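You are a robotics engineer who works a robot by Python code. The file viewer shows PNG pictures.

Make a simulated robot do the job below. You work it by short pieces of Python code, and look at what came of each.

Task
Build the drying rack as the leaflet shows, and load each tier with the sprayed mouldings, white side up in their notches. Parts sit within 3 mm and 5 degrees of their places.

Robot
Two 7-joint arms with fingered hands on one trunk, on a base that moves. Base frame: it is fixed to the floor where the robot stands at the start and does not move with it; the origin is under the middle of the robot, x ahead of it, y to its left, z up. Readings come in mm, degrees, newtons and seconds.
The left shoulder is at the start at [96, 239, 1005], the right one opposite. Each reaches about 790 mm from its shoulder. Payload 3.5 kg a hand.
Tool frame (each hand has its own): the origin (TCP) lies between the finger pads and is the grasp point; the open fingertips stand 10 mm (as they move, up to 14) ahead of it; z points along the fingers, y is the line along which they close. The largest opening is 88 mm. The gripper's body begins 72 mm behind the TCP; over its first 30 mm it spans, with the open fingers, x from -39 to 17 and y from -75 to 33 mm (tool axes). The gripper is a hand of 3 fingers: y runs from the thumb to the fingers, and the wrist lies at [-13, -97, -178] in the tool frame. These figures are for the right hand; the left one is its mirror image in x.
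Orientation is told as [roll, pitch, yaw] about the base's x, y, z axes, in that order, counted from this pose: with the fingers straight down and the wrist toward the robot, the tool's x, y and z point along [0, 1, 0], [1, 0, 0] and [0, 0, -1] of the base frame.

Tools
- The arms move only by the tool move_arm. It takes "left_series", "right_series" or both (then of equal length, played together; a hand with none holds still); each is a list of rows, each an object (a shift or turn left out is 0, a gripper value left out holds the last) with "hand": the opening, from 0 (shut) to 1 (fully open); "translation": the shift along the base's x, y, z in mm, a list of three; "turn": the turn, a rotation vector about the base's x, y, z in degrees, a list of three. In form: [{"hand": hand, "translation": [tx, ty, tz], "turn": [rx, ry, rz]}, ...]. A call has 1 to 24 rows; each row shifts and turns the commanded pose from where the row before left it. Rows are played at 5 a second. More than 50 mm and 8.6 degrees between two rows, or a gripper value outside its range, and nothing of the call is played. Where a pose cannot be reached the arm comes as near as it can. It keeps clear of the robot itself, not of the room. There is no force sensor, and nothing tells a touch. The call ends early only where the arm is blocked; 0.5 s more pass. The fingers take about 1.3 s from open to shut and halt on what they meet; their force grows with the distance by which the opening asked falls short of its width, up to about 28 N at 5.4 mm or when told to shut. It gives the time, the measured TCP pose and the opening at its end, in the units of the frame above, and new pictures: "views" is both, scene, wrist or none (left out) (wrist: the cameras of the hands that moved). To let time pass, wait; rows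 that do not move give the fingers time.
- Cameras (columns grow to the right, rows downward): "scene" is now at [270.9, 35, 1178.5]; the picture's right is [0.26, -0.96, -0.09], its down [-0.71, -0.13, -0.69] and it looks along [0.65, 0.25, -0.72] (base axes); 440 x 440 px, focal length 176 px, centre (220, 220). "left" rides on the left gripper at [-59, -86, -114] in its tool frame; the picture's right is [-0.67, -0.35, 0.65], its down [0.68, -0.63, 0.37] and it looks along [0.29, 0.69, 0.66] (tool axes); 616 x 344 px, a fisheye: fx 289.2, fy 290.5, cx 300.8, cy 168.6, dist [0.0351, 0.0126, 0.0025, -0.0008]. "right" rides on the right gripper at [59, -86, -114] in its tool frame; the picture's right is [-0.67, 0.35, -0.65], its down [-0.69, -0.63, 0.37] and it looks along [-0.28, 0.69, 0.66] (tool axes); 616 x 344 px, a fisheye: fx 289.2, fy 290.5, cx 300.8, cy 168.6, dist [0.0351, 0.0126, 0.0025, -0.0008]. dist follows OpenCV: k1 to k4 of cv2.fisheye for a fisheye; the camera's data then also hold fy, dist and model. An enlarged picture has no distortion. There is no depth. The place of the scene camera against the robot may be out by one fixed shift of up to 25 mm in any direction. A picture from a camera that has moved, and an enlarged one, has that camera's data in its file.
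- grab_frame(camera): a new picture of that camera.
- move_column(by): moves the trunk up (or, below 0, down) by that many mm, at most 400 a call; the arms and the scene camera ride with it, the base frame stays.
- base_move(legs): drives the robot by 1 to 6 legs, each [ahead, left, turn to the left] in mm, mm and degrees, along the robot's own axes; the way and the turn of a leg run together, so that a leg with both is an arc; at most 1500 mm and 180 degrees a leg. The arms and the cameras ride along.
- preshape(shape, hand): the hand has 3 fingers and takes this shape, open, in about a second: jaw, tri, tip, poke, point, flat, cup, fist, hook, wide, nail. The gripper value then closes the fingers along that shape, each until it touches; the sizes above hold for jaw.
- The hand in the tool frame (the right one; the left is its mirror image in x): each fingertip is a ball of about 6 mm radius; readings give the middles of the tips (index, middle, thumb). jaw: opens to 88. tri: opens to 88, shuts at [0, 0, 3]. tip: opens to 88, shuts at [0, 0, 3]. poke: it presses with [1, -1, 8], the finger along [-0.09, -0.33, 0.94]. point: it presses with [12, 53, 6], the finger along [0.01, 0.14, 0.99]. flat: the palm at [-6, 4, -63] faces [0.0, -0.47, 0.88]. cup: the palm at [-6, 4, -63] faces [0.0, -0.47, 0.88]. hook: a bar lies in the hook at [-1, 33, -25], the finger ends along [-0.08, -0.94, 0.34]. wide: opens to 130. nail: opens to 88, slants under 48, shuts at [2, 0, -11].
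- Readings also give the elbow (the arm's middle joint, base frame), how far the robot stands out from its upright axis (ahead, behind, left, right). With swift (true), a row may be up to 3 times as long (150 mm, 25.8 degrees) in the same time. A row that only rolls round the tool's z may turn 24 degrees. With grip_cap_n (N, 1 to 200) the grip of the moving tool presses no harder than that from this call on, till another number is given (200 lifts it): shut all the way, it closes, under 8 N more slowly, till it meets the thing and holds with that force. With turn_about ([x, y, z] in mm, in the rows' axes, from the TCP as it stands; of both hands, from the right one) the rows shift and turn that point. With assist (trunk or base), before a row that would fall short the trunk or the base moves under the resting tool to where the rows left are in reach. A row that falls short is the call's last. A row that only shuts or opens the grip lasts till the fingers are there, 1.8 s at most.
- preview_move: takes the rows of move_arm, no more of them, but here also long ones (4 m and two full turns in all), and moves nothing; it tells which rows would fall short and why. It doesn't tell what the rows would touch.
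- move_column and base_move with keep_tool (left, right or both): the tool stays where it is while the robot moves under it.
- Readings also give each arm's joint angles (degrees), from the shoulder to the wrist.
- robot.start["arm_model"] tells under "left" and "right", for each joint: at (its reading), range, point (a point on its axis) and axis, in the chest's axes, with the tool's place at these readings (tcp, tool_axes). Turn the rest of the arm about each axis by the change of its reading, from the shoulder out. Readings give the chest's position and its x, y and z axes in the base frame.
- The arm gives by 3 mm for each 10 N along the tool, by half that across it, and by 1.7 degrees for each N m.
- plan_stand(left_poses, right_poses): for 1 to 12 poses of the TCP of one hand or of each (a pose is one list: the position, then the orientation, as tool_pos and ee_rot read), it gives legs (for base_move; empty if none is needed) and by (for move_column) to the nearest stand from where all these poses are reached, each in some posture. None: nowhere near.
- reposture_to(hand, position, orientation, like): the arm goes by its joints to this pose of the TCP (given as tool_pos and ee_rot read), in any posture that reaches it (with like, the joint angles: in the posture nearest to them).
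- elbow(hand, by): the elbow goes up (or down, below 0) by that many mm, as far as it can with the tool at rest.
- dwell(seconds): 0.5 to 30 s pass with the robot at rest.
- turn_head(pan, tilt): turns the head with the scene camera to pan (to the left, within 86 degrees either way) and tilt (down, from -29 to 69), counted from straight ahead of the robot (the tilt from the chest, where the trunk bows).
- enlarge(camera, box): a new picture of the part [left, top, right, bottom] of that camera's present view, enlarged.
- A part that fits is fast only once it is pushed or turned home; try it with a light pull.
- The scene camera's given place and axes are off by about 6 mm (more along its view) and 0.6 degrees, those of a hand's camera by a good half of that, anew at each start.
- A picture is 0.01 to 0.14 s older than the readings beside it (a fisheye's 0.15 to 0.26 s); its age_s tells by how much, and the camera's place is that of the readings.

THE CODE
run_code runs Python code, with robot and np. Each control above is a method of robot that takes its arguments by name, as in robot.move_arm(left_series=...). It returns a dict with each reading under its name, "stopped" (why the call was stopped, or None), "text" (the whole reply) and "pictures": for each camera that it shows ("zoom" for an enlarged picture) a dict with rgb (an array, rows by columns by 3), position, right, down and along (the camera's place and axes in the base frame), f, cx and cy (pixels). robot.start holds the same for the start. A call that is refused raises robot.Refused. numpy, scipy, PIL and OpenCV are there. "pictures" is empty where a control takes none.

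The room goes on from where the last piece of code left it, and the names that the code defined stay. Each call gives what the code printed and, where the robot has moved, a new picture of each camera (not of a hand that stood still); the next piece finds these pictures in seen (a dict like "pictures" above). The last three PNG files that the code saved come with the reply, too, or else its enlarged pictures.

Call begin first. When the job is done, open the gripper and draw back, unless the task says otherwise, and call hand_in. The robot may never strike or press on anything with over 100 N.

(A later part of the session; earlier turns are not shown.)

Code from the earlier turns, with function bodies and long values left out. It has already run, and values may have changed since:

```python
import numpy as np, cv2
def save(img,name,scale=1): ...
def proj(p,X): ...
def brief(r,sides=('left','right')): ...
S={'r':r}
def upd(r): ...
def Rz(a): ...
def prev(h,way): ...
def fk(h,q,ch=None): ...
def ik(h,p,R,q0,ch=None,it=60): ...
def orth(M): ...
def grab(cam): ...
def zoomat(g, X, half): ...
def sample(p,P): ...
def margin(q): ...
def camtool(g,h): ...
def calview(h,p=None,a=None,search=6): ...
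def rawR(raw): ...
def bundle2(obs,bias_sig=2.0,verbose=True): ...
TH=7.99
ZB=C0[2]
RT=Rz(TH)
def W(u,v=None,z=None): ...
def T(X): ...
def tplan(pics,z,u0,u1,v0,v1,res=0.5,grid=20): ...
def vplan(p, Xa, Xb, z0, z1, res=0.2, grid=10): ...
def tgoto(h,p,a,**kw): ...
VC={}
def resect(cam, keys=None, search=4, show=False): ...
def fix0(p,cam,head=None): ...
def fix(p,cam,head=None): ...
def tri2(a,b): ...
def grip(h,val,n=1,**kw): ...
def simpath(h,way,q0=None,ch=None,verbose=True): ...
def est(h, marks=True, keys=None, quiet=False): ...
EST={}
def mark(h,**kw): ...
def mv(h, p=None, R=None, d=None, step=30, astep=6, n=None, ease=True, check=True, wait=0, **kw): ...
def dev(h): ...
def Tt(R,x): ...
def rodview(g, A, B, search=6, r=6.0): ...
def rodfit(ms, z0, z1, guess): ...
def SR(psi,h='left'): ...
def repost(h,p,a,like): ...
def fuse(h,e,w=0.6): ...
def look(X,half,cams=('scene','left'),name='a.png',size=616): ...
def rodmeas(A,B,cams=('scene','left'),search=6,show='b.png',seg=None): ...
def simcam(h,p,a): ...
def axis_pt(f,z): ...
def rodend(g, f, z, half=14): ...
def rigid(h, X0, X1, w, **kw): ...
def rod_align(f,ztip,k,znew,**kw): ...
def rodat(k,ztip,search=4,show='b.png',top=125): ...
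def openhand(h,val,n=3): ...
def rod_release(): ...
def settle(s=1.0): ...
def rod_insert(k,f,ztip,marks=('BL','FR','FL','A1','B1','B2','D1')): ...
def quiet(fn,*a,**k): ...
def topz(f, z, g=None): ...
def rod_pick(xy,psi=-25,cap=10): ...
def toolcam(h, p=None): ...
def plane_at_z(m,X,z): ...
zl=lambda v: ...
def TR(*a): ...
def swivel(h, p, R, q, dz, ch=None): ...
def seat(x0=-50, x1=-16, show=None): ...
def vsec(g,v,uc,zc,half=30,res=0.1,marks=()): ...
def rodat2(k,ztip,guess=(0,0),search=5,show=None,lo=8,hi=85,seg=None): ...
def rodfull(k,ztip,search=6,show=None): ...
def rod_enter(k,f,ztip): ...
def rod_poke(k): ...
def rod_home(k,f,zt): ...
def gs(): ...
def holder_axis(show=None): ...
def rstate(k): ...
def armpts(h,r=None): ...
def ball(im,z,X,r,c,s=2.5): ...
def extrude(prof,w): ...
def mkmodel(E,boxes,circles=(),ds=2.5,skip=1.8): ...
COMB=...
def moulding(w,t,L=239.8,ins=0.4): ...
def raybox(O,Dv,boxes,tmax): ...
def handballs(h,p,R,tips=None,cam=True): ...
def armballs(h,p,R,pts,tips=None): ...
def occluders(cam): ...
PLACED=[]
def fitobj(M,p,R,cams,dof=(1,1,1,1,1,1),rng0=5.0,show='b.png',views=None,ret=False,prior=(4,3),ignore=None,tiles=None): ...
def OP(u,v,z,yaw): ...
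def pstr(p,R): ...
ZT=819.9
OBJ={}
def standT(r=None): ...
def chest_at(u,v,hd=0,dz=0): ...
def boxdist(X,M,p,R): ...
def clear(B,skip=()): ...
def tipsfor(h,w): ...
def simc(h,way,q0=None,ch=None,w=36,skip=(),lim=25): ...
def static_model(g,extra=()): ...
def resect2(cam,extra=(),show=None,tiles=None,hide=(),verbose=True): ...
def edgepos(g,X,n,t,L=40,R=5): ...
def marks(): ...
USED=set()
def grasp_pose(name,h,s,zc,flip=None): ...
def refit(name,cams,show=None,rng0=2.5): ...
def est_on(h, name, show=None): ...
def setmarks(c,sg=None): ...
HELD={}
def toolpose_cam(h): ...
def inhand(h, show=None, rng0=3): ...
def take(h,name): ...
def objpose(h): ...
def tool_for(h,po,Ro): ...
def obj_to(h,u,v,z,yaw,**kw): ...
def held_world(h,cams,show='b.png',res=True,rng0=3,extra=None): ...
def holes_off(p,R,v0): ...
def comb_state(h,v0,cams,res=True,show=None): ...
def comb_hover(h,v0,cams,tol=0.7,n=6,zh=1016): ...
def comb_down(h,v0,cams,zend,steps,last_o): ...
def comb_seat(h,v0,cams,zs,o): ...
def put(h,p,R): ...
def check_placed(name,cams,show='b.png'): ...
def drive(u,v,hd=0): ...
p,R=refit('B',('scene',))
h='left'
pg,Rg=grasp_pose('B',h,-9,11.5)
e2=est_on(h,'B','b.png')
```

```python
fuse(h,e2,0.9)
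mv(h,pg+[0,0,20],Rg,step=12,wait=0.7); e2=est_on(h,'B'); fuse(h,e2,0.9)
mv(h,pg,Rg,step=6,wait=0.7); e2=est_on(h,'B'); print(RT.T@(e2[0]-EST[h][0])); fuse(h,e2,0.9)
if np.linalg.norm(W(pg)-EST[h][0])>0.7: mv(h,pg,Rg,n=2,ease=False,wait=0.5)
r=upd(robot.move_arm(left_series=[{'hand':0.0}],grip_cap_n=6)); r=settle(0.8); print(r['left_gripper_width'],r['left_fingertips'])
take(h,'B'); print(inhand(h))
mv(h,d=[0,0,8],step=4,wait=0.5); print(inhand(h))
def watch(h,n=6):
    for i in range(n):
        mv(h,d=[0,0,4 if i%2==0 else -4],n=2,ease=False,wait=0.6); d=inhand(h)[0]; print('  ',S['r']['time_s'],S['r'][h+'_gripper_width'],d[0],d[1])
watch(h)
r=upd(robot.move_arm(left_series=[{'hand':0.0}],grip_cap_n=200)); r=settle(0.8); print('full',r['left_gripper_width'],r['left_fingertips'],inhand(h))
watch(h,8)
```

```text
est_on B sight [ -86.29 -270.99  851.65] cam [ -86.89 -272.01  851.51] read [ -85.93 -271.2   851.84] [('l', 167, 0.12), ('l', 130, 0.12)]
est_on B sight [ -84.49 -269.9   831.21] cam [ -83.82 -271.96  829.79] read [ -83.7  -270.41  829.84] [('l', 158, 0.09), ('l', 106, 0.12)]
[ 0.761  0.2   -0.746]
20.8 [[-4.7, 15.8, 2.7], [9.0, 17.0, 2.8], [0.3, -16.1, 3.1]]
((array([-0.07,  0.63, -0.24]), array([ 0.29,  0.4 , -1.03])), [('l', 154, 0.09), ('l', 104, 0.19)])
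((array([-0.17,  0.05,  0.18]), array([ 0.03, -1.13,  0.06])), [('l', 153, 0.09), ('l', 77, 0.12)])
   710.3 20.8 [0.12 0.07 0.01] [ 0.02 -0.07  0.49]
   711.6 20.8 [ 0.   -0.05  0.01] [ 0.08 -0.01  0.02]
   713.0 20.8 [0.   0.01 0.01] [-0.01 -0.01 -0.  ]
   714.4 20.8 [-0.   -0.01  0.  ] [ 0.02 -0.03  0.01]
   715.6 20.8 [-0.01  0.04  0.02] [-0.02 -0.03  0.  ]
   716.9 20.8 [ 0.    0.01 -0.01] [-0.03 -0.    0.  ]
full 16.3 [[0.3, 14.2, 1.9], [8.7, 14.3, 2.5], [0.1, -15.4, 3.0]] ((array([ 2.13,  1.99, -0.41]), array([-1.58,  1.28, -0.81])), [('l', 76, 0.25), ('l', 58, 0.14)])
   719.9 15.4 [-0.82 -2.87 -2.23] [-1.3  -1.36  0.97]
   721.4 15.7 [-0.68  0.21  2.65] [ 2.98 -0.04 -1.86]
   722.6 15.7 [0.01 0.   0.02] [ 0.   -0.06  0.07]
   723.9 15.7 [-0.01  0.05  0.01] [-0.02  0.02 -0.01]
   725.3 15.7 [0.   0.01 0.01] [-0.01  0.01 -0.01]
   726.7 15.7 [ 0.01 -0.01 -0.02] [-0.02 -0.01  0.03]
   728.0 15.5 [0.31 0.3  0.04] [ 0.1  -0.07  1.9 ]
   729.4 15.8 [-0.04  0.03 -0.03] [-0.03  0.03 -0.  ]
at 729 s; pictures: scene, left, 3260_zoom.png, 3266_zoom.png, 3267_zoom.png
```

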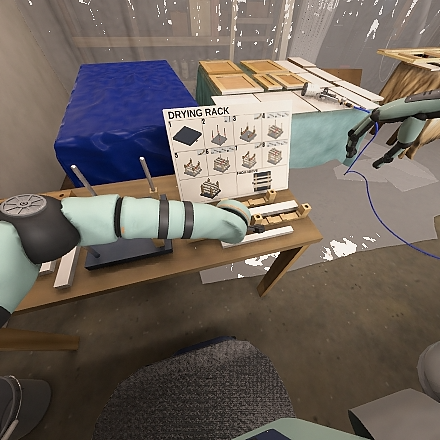

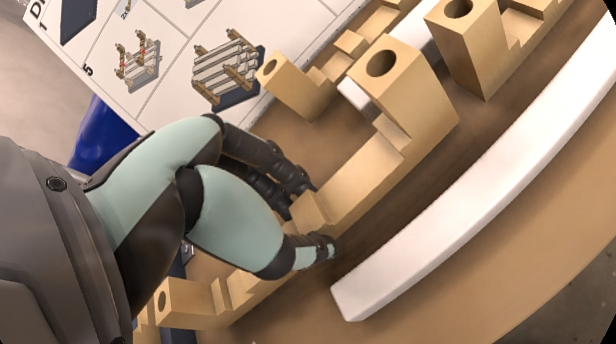

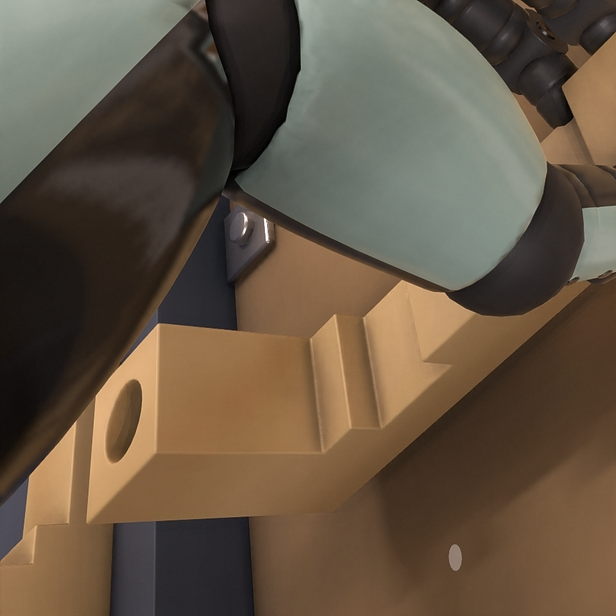

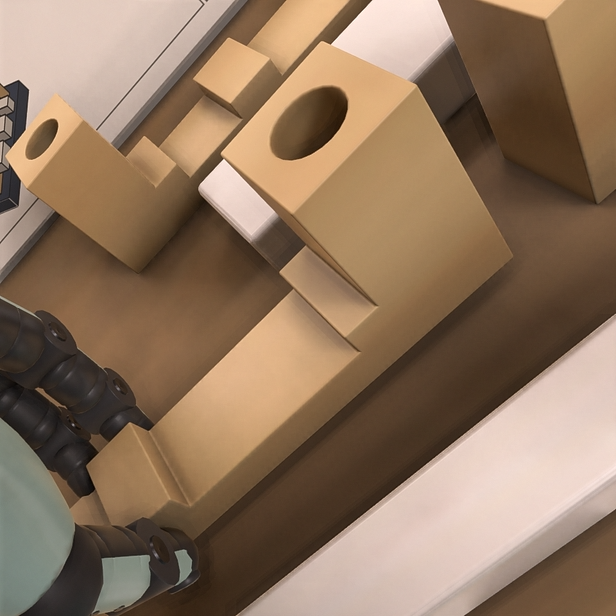

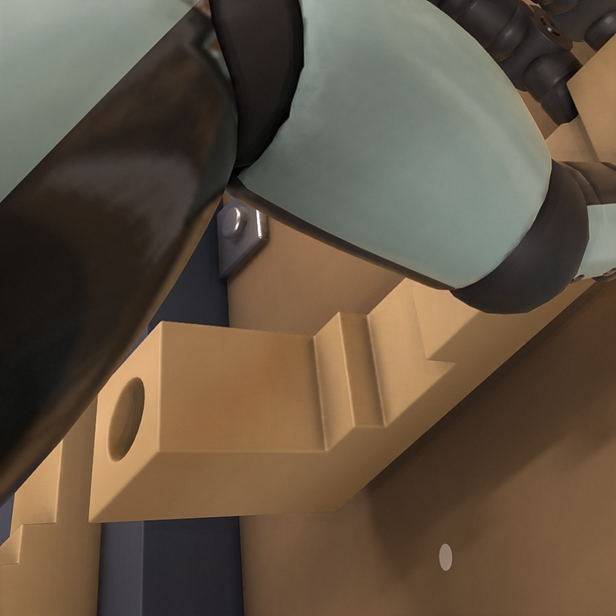

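```python
obj_to(h,-85,-261.6,ZT-0.3,90,step=3,ease=False,wait=0.5)
openhand(h,0.33,2); put(h,*OP(-85,-261.6,ZT,90)); USED.discard('B'); settle(0.5)
def pick_here(h,name,s,zc,cap=7,flip=None,tol=0.7):
    # hand is open near the grip pose: refine on the part as the hand camera sees it, close, take
    M,p,R=OBJ[name]; VC.pop(h,None); PLACED[:]=[o for k,o in OBJ.items() if k!=name]
    pt,Rt=toolpose_cam(h); p2,R2=fitobj(M,p,R,(h,),dof=(1,1,1,0,0,1),rng0=4,show=None,prior=(1,2))
    if min(i[1] for i in S['fit'][0])<15 and sum(i[1] for i in S['fit'][0])<70: raise RuntimeError('part not seen')
    pe,Re=EST[h]; po=pe+Re@(Rt.T@(p2-pt)); Ro=Re@Rt.T@R2
    dz=p[2]-po[2]; EST[h]=(pe+[0,0,0.6*dz],Re); po[2]=p[2]
    yaw=np.degrees(np.arctan2(*(RT.T@Ro[:,0])[[1,0]])); OBJ[name]=(M,po,Rz(TH+yaw)); print('seen at',pstr(*OBJ[name][1:]),'dz %.2f'%dz,S['fit'][0])
    return grasp_pose(name,h,s,zc,flip)
def close_on(h,name,cap=7):
    r=upd(robot.move_arm(**{h+'_series':[{'hand':0.0}]},grip_cap_n=cap)); r=settle(0.7); print('closed',r[h+'_gripper_width'],r[h+'_fingertips'])
    take(h,name); print(inhand(h))
pg,Rg=pick_here(h,'B',-9,11.5); mv(h,pg,Rg,n=2,ease=False,wait=0.6); pg,Rg=pick_here(h,'B',-9,11.5)
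if np.linalg.norm(W(pg)-EST[h][0])>0.7: mv(h,pg,Rg,n=2,ease=False,wait=0.5)
close_on(h,'B')
mv(h,d=[0,0,10],step=4,wait=0.5); print(inhand(h))
mv(h,d=[0,0,50],step=15); mv(h,d=[0,0,155],step=25); print(inhand(h))
obj_to(h,-50,-60,1040,45,step=22,astep=5); obj_to(h,0,84.9,1026,0,step=22,astep=5,wait=0.6); print(inhand(h)); brief(S['r'],(h,))
pts=np.array([[-100,85,1064],[100,85,1064],[-100,85,844],[100,85,844]])
for p,a in (([-60,-250,1075],(68,-35)),([-40,-280,1060],(68,-35))):
    print(proj(simcam('right',p,a),W(pts)).round().tolist(),prev('right',[(W(p),TR(*a))]).split('\n')[0])
```

```text
seen at p=[ -81.5  -260.94  819.9 ] roll 0.00 pitch 0.00 yaw 91.99 dz 0.04 [('l', 119, 0.15), ('l', 46, 0.22)]
seen at p=[ -84.33 -260.68  819.9 ] roll 0.00 pitch 0.00 yaw 95.35 dz -0.01 [('l', 185, 0.07), ('l', 91, 0.14)]
closed 20.4 [[-4.4, 16.0, 3.4], [9.2, 16.4, 2.7], [0.3, -16.9, 2.1]]
((array([-0.65,  0.42,  0.01]), array([-0.33,  0.31, -0.18])), [('l', 150, 0.09), ('l', 100, 0.11)])
((array([-0.13, -0.18,  0.22]), array([ 0.51, -0.66, -0.13])), [('l', 153, 0.07), ('l', 99, 0.12)])
((array([-0.04,  0.08,  0.14]), array([ 0.09, -0.18, -0.02])), [('l', 153, 0.12), ('l', 112, 0.12)])
((array([-0.17,  0.07,  0.23]), array([ 0.16, -0.75, -0.2 ])), [('l', 160, 0.07), ('l', 108, 0.04)])
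t=749.1 stopped=None base=[145.3, -49.3, 8.3] chest=[161.2, -45.2, 1146.1]
 left pos=[654.4, 237.9, 1036.8] rot=[0.1, -0.5, -82.0] w=20.4 q=[72.6, 57.2, -37.5, 78.5, 143.1, -108.0, -19.1] elbow=[393.5, 420.0, 1121.4]
[[201.0, 55.0], [285.0, 135.0], [114.0, 157.0], [203.0, 213.0]] every row is in reach
[[198.0, 35.0], [280.0, 115.0], [112.0, 136.0], [199.0, 194.0]] every row is in reach
at 749 s; pictures: scene, left, 3308_zoom.png, 3316_zoom.png, 3317_zoom.png
```

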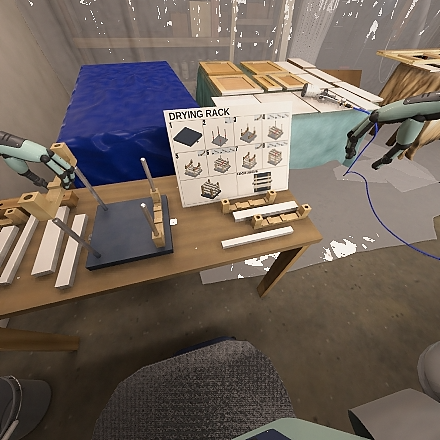

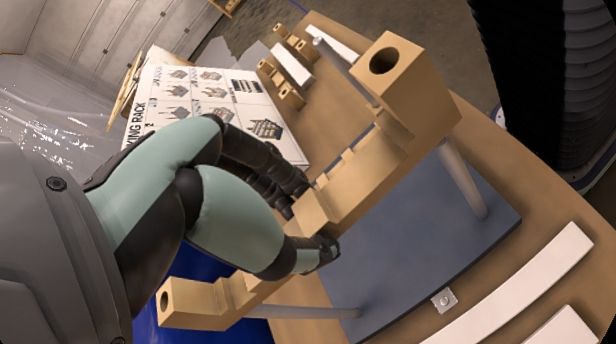

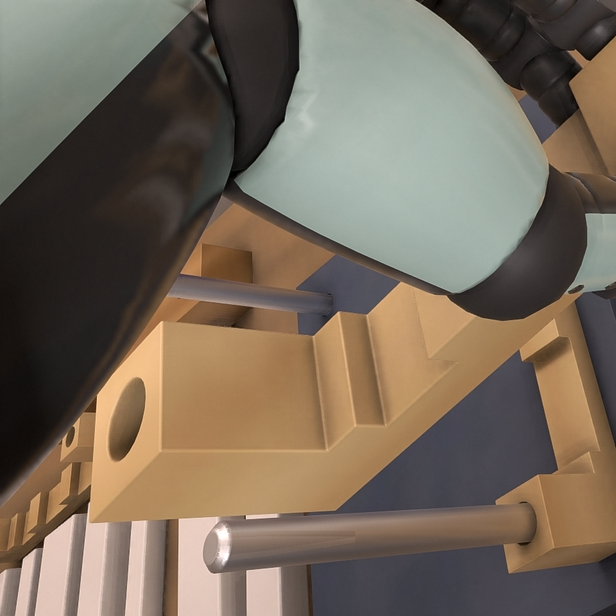

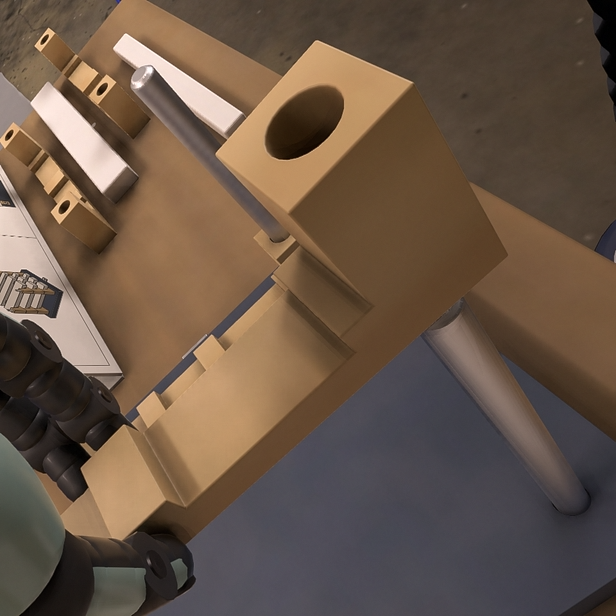

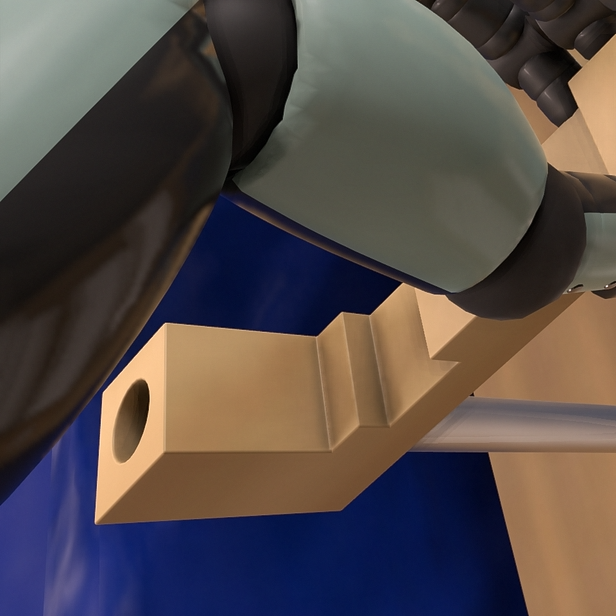

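```python
mv('right',[-60,-250,1075],(68,-35)); brief(S['r'],('right',))
upd(robot.turn_head(pan=22,tilt=35)); settle(0.8)
CAMS=('scene','right'); v0=84.9
o,e=comb_state(h,v0,CAMS,show='b.png')
def comb_thread(h,v0,cams):
    obj_to(h,0,v0,1019,0,step=6,astep=1.5,ease=False,wait=0.6); comb_state(h,v0,cams)
    if not comb_hover(h,v0,cams,tol=0.6): raise RuntimeError('no line-up')
    for dz in (4,4,4):
        zm=objpose(h)[0][2]; p,R=objpose(h); c=-holes_off(p,R,v0)[:,:2].mean(0)*0.8
        mv(h,d=[c[0],c[1],-dz],n=3,ease=False,wait=0.5); o,e=comb_state(h,v0,cams)
        if abs(e[1])>2 or o[:,2].mean()-(zm-dz)>2.5: raise RuntimeError('caught')
        if o[:,2].max()<1009: break
    else: raise RuntimeError('not entered')
    return o
o=comb_thread(h,v0,CAMS)
```

```text
t=751.7 stopped=None base=[145.3, -49.3, 8.3] chest=[163.1, -43.0, 1144.5]
 right pos=[650.7, -102.2, 1075.5] rot=[0.2, -34.7, 75.9] w=30.4 q=[55.5, 74.3, -35.6, 114.3, 129.9, -39.4, -22.9] elbow=[440.9, -505.1, 1117.3]
 !! right joints allow a turn about the tool's z of: [10.0, -80.0]
t=754 front [  -1.07    0.94 1027.66] back [  -1.13    1.78 1023.07] rpy [0.39 1.5  0.27] [0.14, 0.12, 0.11, 0.17]
t=755 front [  -0.05    0.18 1019.22] back [  -0.05    0.1  1019.42] rpy [ 0.27 -0.07 -0.03] [0.16, 0.17, 0.12, 0.16]
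t=756 front [   0.2    -0.87 1015.52] back [   0.2    -0.88 1016.11] rpy [-0.23 -0.19 -0.  ] [0.15, 0.14, 0.14, 0.16]
t=757 front [   0.09   -0.22 1016.21] back [   0.09   -0.22 1015.97] rpy [ 0.25  0.08 -0.  ] [0.15, 0.14, 0.12, 0.15]
t=759 front [  -0.12   -0.04 1012.32] back [  -0.12   -0.04 1012.07] rpy [ 0.21  0.08 -0.  ] [0.15, 0.14, 0.12, 0.14]
t=760 front [  -0.41    0.62 1008.48] back [  -0.41    0.63 1007.95] rpy [0.18 0.17 0.  ] [0.17, 0.12, 0.12, 0.14]
at 760 s; pictures: scene, right, left, b.png
```

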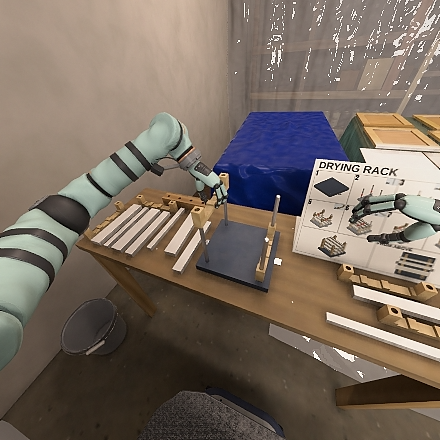

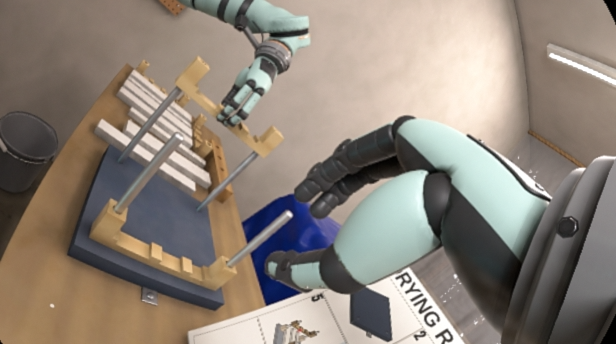

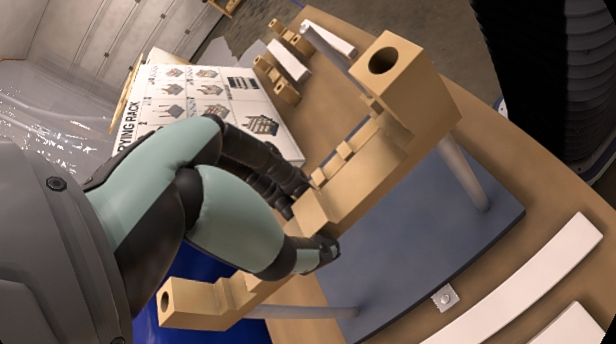

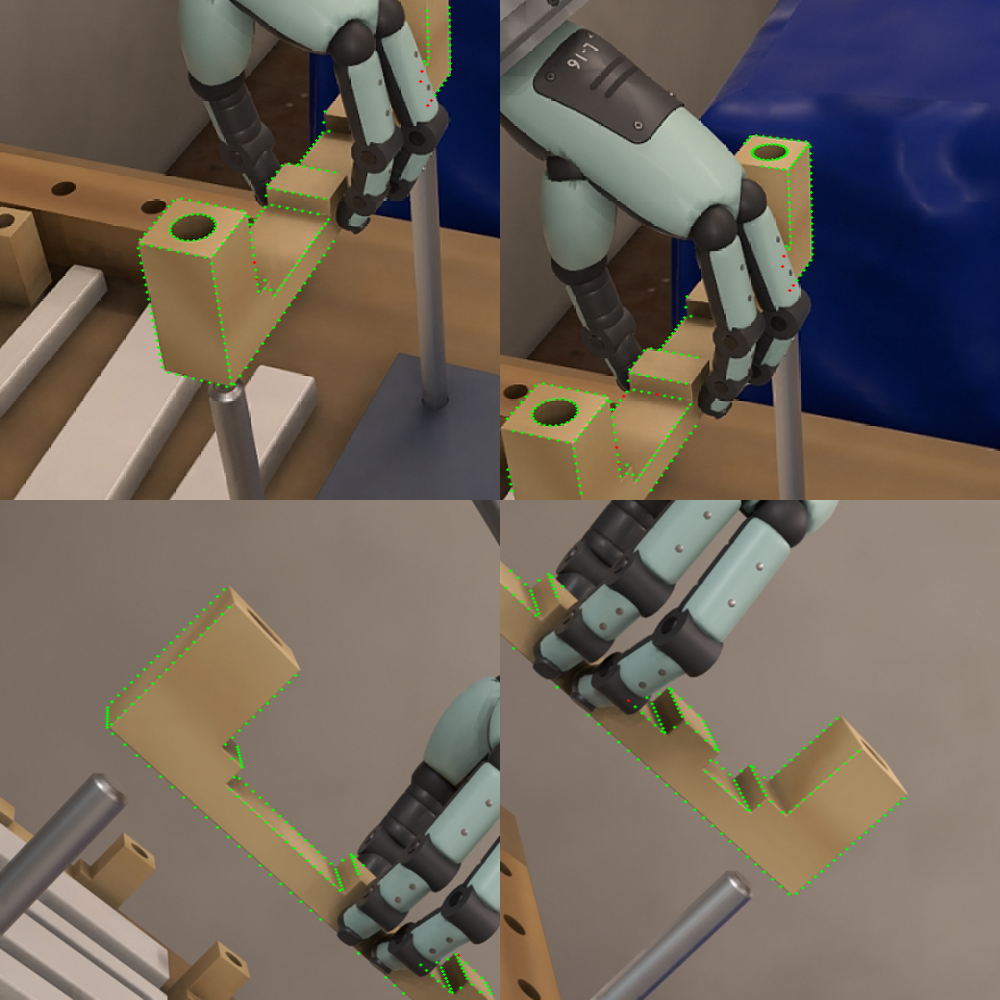

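```python
def comb_finish(h,v0,cams,zs,o):
    ok,o=comb_down(h,v0,cams,zs+3,(8,15,25,30,30,30,30,30),o)
    if not ok: raise RuntimeError('lag')
    c=-o[:,:2].mean(0); mv(h,d=[c[0],c[1],zs-1.5-o[:,2].mean()],step=1.5,ease=False,wait=0.5); o,e=comb_state(h,v0,cams)
    if abs(o[:,2]-zs).max()>0.8: raise RuntimeError('not seated')
    openhand(h,0.37,2); name=put(h,*OP(0,v0,zs,0)); EST[h]=est(h,marks=False,quiet=True)
    mv(h,d=[0,0,25],step=8); mv(h,d=[0,0,1060-T(EST[h][0])[2]],step=30)
    return name
comb_finish(h,v0,CAMS,ZB,o)
mv(h,[-80,250,1100],(-60,-5),wait=0.5)
p,R=check_placed('B',('scene','left','right')); OBJ['B']=(COMB,p,R)
```

```text
t=762 front [ -0.38   0.62 999.79] back [ -0.38   0.48 999.6 ] rpy [-0.15  0.06 -0.05] [0.15, 0.15, 0.12, 0.15]
t=764 front [  0.36   0.34 986.68] back [  0.36   0.18 985.5 ] rpy [-0.28  0.39 -0.05] [0.18, 0.14, 0.14, 0.19]
t=766 front [  0.73  -0.43 959.7 ] back [  0.73  -0.46 959.82] rpy [-0.34 -0.04 -0.01] [0.16, 0.14, 0.14, 0.18]
t=768 front [  0.15   0.75 931.1 ] back [  0.15   0.6  929.62] rpy [ 0.11  0.48 -0.05] [0.19, 0.16, 0.14, 0.19]
t=769 front [  0.29  -0.38 900.47] back [  0.29  -0.19 899.2 ] rpy [-0.19  0.41  0.06] [0.16, 0.12, 0.15, 0.21]
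t=771 front [ -0.17  -0.16 871.64] back [ -0.19  -0.5  868.94] rpy [-0.47  0.88 -0.11] [0.12, 0.12, 0.13, 0.21]
t=773 front [ -0.51  -0.03 848.83] back [ -0.56  -0.57 844.84] rpy [-0.28  1.3  -0.17] [0.08, 0.12, 0.14, 0.18]
t=774 front [  0.22   0.84 843.87] back [  0.22   0.57 844.03] rpy [ 0.18 -0.05 -0.09] [0.12, 0.09, 0.1, 0.17]
B p=[  0.36  84.36 843.91] roll 0.13 pitch -0.08 yaw 0.01 [('s', 337, 0.13), ('s', 361, 0.12), ('l', 223, 0.06), ('l', 230, 0.13), ('r', 249, 0.14), ('r', 258, 0.14)]
at 783 s; pictures: scene, left, b.png
```

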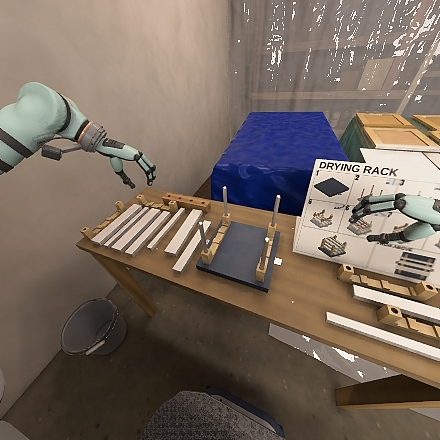

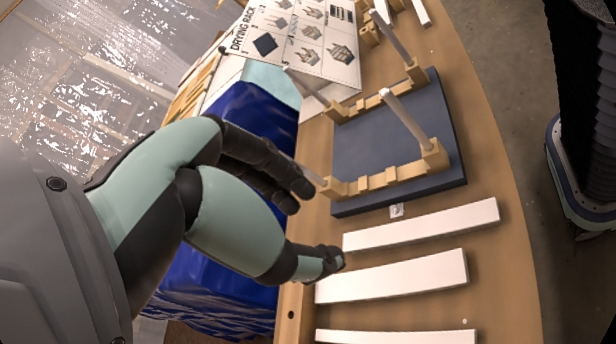

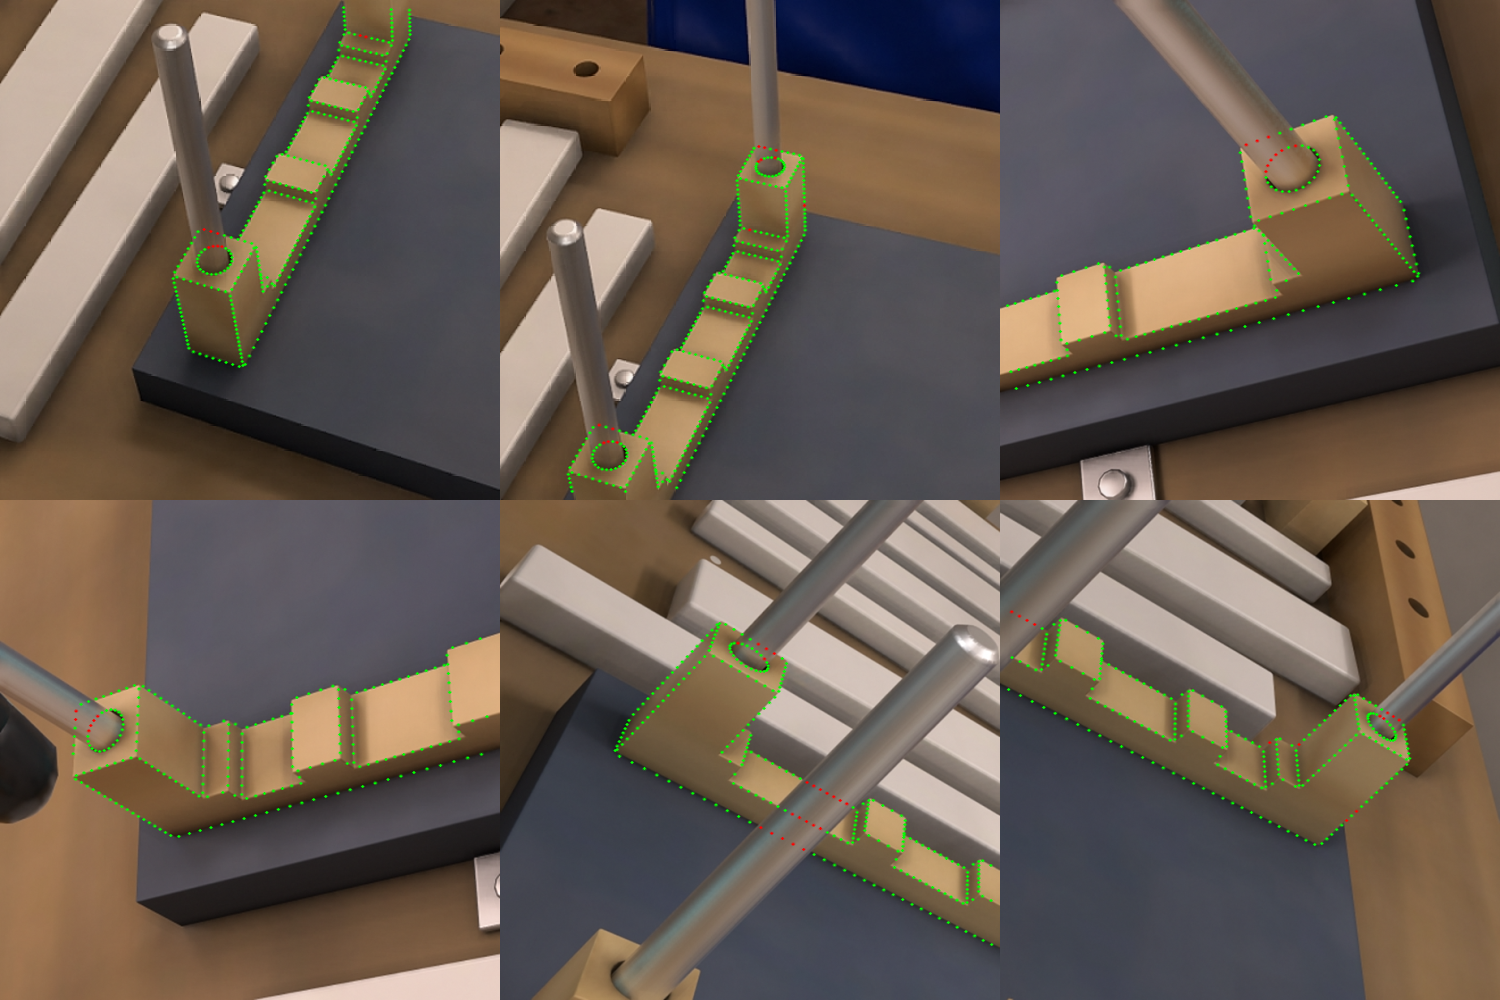

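```python
NOTCH={'N':55.65,'M':11.8,'W':-44.5}
upd(robot.turn_head(pan=-30,tilt=35)); settle(0.6); g=grab('scene')
la=np.array([52.5,0,830.7]); lb=np.array([204.4,0,1085.2]); ld=(lb-la)/np.linalg.norm(lb-la)
z=zoomat(g,W(la+ld*45+[0,-475,0]),60); ss=np.arange(100,-2,-0.12); vs=np.arange(-415,-535,-0.12)
im=np.clip(sample(z,W(la+ss[:,None,None]*ld+vs[None,:,None]*np.array([0,1.,0]))),0,255).astype(np.uint8); save(im,'a.png')
for st in ((-553,-127),(-600,-127),(-600,-200)):
  ch=chest_at(*st)
  for n,u in NOTCH.items():
    for sh in (0,12):
        print(st,n,sh,end=' '); simc('left',[([u,sh,867.5],(0,))],q0=[90,35,-80,100,80,-95,110],ch=ch,skip=('table','plate'),w={'N':24,'M':36,'W':49}[n],lim=30)
```

```text
(-553, -127) N 0 [ 56.  -0. 868.] (0,) [ 79.  46. -76.  89.  67. -74.  92.] err 0.0 m 55 elb [-209.  238. 1104.] {'FL': (7.6, 51), 'FR': (27.7, 41)}
(-553, -127) N 12 [ 56.  12. 868.] (0,) [ 78.  48. -76.  89.  67. -73.  91.] err 0.0 m 54 elb [-213.  247. 1105.] {'FL': (6.4, 52)}
(-553, -127) M 0 [ 12.   0. 868.] (0,) [ 78.  50. -78. 101.  66. -79. 102.] err 0.0 m 43 elb [-218.  259. 1111.] {'FL': (11.9, 52), 'FR': (-2.6, 41)}
(-553, -127) M 12 [ 12.  12. 868.] (0,) [ 78.  52. -78. 101.  66. -78. 100.] err 0.0 m 42 elb [-223.  268. 1112.] {'FL': (8.5, 52), 'FR': (9.2, 41)}
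(-553, -127) W 0 [-44.   0. 868.] (0,) [ 78.  55. -81. 114.  65. -85. 113.] err 0.0 m 29 elb [-229.  277. 1118.] {'FL': (27.8, 39)}
(-553, -127) W 12 [-44.  12. 868.] (0,) [ 77.  57. -81. 115.  64. -84. 112.] err 0.0 m 28 elb [-235.  286. 1119.] {'FL': (16.3, 39)}
(-600, -127) N 0 [ 56.  -0. 868.] (0,) [ 80.  40. -75.  73.  69. -69.  81.] err 0.0 m 62 elb [-244.  209. 1099.] {'FL': (8.4, 51), 'FR': (27.7, 41)}
(-600, -127) N 12 [ 56.  12. 868.] (0,) [ 80.  42. -75.  74.  69. -68.  80.] err 0.0 m 64 elb [-247.  217. 1100.] {'FL': (6.3, 52)}
(-600, -127) M 0 [ 12.   0. 868.] (0,) [ 79.  46. -76.  88.  67. -74.  91.] err 0.0 m 56 elb [-255.  237. 1104.] {'FL': (15.3, 52), 'FR': (-2.6, 41)}
(-600, -127) M 12 [ 12.  12. 868.] (0,) [ 78.  47. -76.  88.  67. -73.  90.] err 0.0 m 55 elb [-259.  245. 1105.] {'FL': (11.2, 52), 'FR': (9.2, 41)}
(-600, -127) W 0 [-44.   0. 868.] (0,) [ 78.  51. -79. 103.  66. -80. 103.] err 0.0 m 40 elb [-267.  262. 1112.] {'FL': (27.8, 39)}
(-600, -127) W 12 [-44.  12. 868.] (0,) [ 78.  53. -79. 104.  65. -79. 102.] err 0.0 m 40 elb [-272.  271. 1113.] {'FL': (16.3, 39)}
(-600, -200) N 0 [ 56.  -0. 868.] (0,) [ 77.  49. -74.  77.  71. -63.  73.] err 0.0 m 67 elb [-265.  183. 1106.] {'FL': (13.4, 51), 'FR': (27.7, 41)}
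(-600, -200) N 12 [ 56.  12. 868.] (0,) [ 77.  51. -74.  77.  71. -62.  72.] err 0.0 m 67 elb [-268.  190. 1108.] {'FL': (9.3, 52)}
(-600, -200) M 0 [ 12.   0. 868.] (0,) [ 76.  56. -76.  91.  68. -67.  83.] err 0.0 m 53 elb [-281.  211. 1113.] {'FL': (21.1, 52), 'FR': (-2.6, 41)}
(-600, -200) M 12 [ 12.  12. 868.] (0,) [ 75.  57. -76.  91.  68. -65.  82.] err 0.0 m 53 elb [-286.  218. 1115.] {'FL': (13.3, 40), 'FR': (9.2, 41)}
(-600, -200) W 0 [-44.   0. 868.] (0,) [ 74.  62. -77. 106.  64. -71.  95.] err 0.0 m 38 elb [-302.  238. 1122.] {'FL': (27.8, 39)}
(-600, -200) W 12 [-44.  12. 868.] (0,) [ 74.  64. -77. 106.  64. -70.  93.] err 0.0 m 37 elb [-308.  245. 1124.] {'FL': (16.3, 39)}
at 785 s; pictures: scene, a.png
```

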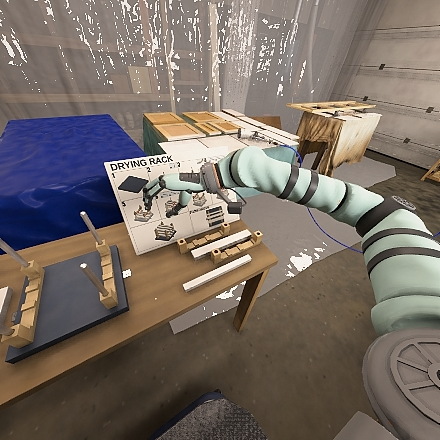

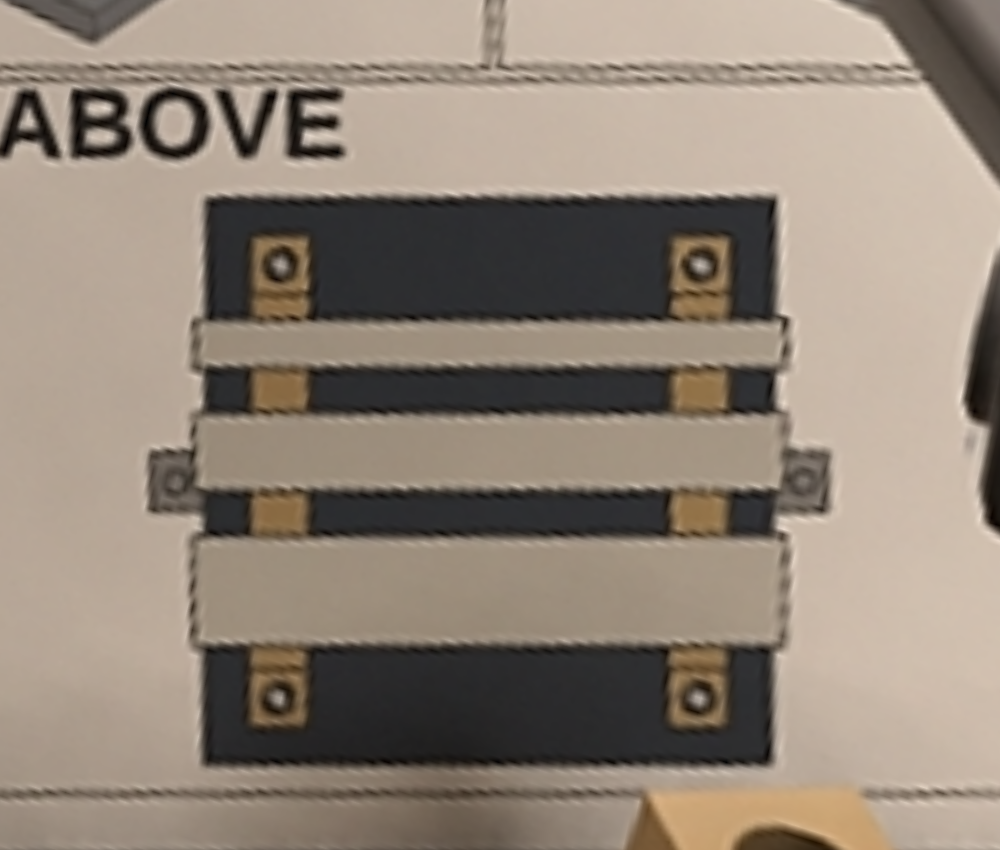

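```python
def evalpose(h,p,a,ch,q0,dz=0,w=30,skip=('table','plate'),lim=30):
    P=W(p);R=TR(*a); q,e=ik(h,P,R,q0,ch)
    if dz: q=swivel(h,P,R,q,dz,ch)
    pts=fk(h,q,ch)[2]; cl={k:d for k,d in clear(armballs(h,P,R,pts,tipsfor(h,w)),skip).items() if d[0]<lim}
    return 'q %s e %.1f m %d elb %s %s'%(q.round(),e,margin(q),T(pts[3]).round(),cl)
for st in ((-590,-120),(-590,-30),(-590,60)):
    ch=chest_at(*st); print(st)
    for dz in (0,80):
        print('  N',evalpose('right',[55.6,-2,867],(0,),ch,[90,35,-80,100,80,-95,110],dz,24))
        print('  M',evalpose('right',[11.8,-13,868],(0,),ch,[90,35,-80,100,80,-95,110],dz,36))
    print('  pick8',evalpose('right',[-128.3,-381,832],(0,),ch,[70,60,-70,120,70,-90,100],0,26,skip=('M8','table')))
    for sh in(-13,-5,5): print('  pick9',sh,evalpose('right',[-34.3,-448.6+sh,833],(0,),ch,[70,60,-70,120,70,-90,100],0,36,skip=('M9','table')))
```

```text
(-590, -120)
  N q [ 95. -14. -76.   8.  75. -62.  69.] e 4.2 m 6 elb [-278. -174. 1099.] {'FL': (28.5, 41), 'FR': (12.0, 51)}
  M q [ 90.   6. -78.  53.  70. -80.  98.] e 0.0 m 28 elb [-231. -268. 1096.] {'FL': (10.2, 41), 'FR': (6.7, 52)}
  N q [ 96. -13. -80.   8.  78. -61.  69.] e 4.2 m 6 elb [-278. -174. 1099.] {'FL': (28.5, 41), 'FR': (11.8, 51)}
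  M q [ 111.    3. -119.   52.  100.  -55.  100.] e 0.0 m 25 elb [-239. -230. 1177.] {'FL': (10.2, 41), 'FR': (12.8, 40)}
  pick8 q [ 54.  76. -68. 124.  52. -70.  97.] e 0.0 m 20 elb [-377. -619. 1103.] {'C': (-5.2, 16)}
  pick9 -13 q [ 57.  75. -66.  98.  64. -52.  68.] e 0.0 m 45 elb [-364. -613. 1108.] {'C': (1.7, 23), 'D': (-7.8, 16)}
  pick9 -5 q [ 58.  74. -66.  99.  63. -53.  69.] e 0.0 m 45 elb [-361. -611. 1106.] {'C': (0.3, 24), 'D': (-4.6, 16)}
  pick9 5 q [ 58.  73. -66.  99.  63. -54.  71.] e 0.0 m 44 elb [-357. -608. 1104.] {'C': (-0.3, 24), 'D': (1.8, 1)}
(-590, -30)
  N q [ 87.  16. -77.  55.  69. -74.  88.] e 0.0 m 39 elb [-221. -234. 1094.] {'FL': (28.5, 41), 'FR': (4.6, 51)}
  M q [ 86.  24. -78.  74.  69. -82. 101.] e 0.0 m 46 elb [-219. -275. 1096.] {'FL': (10.2, 41), 'FR': (5.5, 52)}
  N q [ 107.   13. -117.   55.   95.  -50.   92.] e 0.0 m 29 elb [-220. -197. 1176.] {'FL': (28.5, 41), 'FR': (24.1, 52)}
  M q [ 104.   23. -107.   74.   80.  -61.  107.] e 0.0 m 40 elb [-214. -245. 1179.] {'FL': (10.2, 41), 'FR': (12.8, 40)}
  pick8 q [ 48.  89. -66. 119.  52. -50.  82.] e 0.0 m 25 elb [-424. -553. 1142.] {'C': (-5.2, 16)}
  pick9 -13 q [ 56.  81. -69.  88.  77. -38.  45.] e 0.0 m 55 elb [-386. -537. 1128.] {'C': (1.7, 23), 'D': (-7.8, 16)}
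  pick9 -5 q [ 56.  81. -69.  89.  75. -39.  48.] e 0.0 m 54 elb [-385. -536. 1126.] {'C': (0.3, 24), 'D': (-4.6, 16)}
  pick9 5 q [ 56.  80. -68.  91.  73. -40.  51.] e 0.0 m 53 elb [-383. -535. 1125.] {'C': (-0.3, 24), 'D': (1.8, 1)}
(-590, 60)
  N q [ 82.  32. -75.  71.  68. -73.  87.] e 0.0 m 54 elb [-225. -230. 1094.] {'FL': (28.5, 41), 'FR': (4.6, 51)}
  M q [ 81.  39. -77.  86.  67. -79.  97.] e 0.0 m 57 elb [-233. -266. 1100.] {'FL': (10.2, 41), 'FR': (7.4, 52)}
  N q [ 101.   31. -108.   71.   80.  -53.   94.] e 0.0 m 38 elb [-215. -202. 1177.] {'FL': (28.5, 41), 'FR': (24.0, 52)}
  M q [ 100.   38. -105.   86.   73.  -60.  106.] e 0.0 m 41 elb [-221. -239. 1183.] {'FL': (10.2, 41), 'FR': (12.8, 40)}
  pick8 q [ 46.  96. -69. 108.  60. -31.  62.] e 0.0 m 35 elb [-451. -470. 1170.] {'C': (-5.2, 16)}
  pick9 -13 q [ 57.  82. -73.  72. 106. -31.  10.] e 0.0 m 58 elb [-391. -450. 1132.] {'C': (1.7, 23), 'D': (-7.8, 16)}
  pick9 -5 q [ 57.  83. -72.  74. 102. -31.  13.] e 0.0 m 61 elb [-391. -450. 1132.] {'C': (0.3, 24), 'D': (-4.6, 16)}
  pick9 5 q [ 57.  83. -72.  76.  99. -32.  18.] e 0.0 m 64 elb [-391. -450. 1133.] {'C': (-0.3, 24), 'D': (1.8, 1)}
at 785 s; pictures: none, as the robot has not moved
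```

```python
import inspect
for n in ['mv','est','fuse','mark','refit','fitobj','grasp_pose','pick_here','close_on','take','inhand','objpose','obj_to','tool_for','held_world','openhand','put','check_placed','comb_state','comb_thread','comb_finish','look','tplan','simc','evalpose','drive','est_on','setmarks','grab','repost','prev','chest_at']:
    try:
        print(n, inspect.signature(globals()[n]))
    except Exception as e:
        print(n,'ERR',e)
print({k:pstr(v[1],v[2]) for k,v in OBJ.items()})
print(PLACED.keys() if hasattr(PLACED,'keys') else PLACED)
```

```text
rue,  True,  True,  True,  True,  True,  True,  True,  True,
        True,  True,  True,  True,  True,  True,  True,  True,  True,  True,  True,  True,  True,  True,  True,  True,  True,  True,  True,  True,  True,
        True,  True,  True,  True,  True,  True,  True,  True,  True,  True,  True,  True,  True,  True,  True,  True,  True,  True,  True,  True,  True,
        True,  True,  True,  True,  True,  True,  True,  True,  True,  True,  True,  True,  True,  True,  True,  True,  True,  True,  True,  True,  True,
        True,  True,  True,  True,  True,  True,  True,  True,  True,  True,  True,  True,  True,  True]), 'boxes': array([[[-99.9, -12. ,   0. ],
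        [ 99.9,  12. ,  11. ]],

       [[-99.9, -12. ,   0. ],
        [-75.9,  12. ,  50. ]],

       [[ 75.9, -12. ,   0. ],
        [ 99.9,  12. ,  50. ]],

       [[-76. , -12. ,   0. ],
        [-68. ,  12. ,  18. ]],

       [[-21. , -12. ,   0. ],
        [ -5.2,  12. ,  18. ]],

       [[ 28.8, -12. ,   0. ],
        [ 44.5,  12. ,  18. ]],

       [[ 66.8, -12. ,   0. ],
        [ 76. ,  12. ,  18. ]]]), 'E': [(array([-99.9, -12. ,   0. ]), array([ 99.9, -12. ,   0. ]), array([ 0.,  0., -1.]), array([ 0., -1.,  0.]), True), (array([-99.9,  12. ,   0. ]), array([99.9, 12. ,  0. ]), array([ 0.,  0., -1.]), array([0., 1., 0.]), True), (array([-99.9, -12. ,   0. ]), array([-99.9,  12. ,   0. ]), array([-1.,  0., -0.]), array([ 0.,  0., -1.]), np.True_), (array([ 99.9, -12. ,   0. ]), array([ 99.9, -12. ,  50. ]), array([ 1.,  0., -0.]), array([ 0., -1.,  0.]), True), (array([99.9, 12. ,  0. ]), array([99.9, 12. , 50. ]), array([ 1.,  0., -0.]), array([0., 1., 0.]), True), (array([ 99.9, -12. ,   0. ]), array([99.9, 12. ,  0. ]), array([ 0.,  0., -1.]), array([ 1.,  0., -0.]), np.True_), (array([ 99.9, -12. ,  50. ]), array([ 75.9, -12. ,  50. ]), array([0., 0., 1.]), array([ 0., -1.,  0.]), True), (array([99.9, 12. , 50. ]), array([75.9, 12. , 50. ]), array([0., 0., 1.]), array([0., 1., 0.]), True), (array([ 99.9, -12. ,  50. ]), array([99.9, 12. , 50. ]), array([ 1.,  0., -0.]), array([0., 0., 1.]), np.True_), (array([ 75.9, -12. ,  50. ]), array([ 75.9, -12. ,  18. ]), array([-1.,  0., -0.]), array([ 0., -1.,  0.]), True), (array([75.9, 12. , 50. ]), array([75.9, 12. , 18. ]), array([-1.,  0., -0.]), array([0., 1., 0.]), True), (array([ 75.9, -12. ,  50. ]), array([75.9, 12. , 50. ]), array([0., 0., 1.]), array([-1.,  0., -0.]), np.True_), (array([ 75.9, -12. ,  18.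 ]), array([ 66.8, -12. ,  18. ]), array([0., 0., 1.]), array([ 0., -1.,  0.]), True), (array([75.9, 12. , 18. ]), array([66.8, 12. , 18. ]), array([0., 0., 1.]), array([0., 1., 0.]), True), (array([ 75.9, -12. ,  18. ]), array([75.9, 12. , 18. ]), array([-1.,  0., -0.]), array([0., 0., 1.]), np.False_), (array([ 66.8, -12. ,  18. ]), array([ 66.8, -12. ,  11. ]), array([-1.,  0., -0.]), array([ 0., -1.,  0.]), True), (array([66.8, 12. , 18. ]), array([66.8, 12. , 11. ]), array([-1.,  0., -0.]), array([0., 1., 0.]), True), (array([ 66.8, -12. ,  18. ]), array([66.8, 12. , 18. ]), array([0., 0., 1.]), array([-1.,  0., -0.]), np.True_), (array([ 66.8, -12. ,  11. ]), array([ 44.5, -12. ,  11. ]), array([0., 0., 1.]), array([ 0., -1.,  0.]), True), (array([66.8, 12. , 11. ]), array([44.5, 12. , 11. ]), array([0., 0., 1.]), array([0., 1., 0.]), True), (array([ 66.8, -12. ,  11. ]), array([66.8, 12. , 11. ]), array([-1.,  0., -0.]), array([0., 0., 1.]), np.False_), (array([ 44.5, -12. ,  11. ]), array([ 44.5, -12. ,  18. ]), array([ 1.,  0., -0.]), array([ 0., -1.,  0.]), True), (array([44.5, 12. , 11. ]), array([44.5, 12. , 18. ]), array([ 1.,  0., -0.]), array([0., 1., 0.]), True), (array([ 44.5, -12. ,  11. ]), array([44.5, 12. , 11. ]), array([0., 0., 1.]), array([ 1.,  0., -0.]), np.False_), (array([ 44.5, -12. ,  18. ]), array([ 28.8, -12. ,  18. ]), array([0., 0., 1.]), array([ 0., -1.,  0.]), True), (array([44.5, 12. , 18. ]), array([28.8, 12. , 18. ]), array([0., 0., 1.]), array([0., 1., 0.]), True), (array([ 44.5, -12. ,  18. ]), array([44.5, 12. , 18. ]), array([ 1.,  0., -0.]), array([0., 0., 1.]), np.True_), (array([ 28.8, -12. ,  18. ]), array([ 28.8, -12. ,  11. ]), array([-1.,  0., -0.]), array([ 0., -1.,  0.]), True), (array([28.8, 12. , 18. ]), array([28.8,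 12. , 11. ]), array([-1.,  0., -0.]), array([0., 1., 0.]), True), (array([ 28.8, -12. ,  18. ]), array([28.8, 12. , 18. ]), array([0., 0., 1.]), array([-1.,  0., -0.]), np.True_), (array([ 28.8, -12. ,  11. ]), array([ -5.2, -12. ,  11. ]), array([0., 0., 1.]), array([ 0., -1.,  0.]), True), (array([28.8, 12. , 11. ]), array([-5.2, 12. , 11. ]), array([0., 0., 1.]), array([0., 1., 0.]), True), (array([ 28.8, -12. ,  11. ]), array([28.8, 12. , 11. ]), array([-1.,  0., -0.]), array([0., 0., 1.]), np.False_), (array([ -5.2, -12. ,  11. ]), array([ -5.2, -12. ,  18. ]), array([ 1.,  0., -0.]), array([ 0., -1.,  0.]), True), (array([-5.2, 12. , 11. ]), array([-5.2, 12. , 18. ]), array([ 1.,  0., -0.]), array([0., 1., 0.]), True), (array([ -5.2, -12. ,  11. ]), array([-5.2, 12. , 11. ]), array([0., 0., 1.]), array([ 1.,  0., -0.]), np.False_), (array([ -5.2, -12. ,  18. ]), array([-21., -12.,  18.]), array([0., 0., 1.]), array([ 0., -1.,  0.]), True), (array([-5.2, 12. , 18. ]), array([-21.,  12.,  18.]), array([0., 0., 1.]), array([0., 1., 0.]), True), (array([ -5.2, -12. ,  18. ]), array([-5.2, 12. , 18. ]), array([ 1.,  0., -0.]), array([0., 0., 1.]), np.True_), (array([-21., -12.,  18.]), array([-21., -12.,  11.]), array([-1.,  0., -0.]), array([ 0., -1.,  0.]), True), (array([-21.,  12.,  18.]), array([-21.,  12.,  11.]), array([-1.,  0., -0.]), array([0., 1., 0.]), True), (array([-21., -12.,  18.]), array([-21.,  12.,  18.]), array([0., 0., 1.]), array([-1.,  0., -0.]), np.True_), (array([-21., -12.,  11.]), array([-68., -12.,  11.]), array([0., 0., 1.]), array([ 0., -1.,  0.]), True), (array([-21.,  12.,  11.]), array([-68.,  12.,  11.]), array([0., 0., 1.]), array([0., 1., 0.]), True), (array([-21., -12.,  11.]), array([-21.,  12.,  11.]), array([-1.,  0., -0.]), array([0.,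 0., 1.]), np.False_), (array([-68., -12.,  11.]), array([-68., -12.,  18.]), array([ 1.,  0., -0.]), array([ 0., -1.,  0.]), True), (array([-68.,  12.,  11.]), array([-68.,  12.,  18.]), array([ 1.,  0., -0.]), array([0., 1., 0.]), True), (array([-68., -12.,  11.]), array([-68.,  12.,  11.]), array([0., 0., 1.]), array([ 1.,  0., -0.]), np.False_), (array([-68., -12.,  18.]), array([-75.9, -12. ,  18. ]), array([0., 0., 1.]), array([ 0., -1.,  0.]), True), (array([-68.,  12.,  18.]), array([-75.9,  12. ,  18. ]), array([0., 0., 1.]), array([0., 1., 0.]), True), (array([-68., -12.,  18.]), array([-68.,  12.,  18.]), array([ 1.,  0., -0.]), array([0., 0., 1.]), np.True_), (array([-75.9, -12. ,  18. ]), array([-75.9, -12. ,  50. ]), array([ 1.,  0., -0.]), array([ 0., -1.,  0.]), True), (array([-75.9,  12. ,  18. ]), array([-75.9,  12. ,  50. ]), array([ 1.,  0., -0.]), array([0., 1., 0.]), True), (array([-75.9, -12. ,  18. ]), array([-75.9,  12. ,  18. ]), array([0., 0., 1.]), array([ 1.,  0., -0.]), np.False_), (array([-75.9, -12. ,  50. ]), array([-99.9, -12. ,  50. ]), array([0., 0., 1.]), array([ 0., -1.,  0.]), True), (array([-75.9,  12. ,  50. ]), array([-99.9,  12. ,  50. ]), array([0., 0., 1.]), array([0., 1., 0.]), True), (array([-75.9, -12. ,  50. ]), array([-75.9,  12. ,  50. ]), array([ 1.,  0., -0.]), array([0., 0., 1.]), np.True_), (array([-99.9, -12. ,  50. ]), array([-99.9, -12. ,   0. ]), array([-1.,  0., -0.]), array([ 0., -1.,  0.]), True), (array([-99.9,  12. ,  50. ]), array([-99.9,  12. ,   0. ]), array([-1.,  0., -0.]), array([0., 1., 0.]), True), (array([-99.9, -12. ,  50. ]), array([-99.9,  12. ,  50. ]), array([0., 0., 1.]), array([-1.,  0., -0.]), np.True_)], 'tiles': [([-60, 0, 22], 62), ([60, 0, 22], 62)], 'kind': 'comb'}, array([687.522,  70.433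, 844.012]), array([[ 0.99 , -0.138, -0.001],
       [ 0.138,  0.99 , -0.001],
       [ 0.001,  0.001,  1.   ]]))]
at 785 s; pictures: none, as the robot has not moved
```

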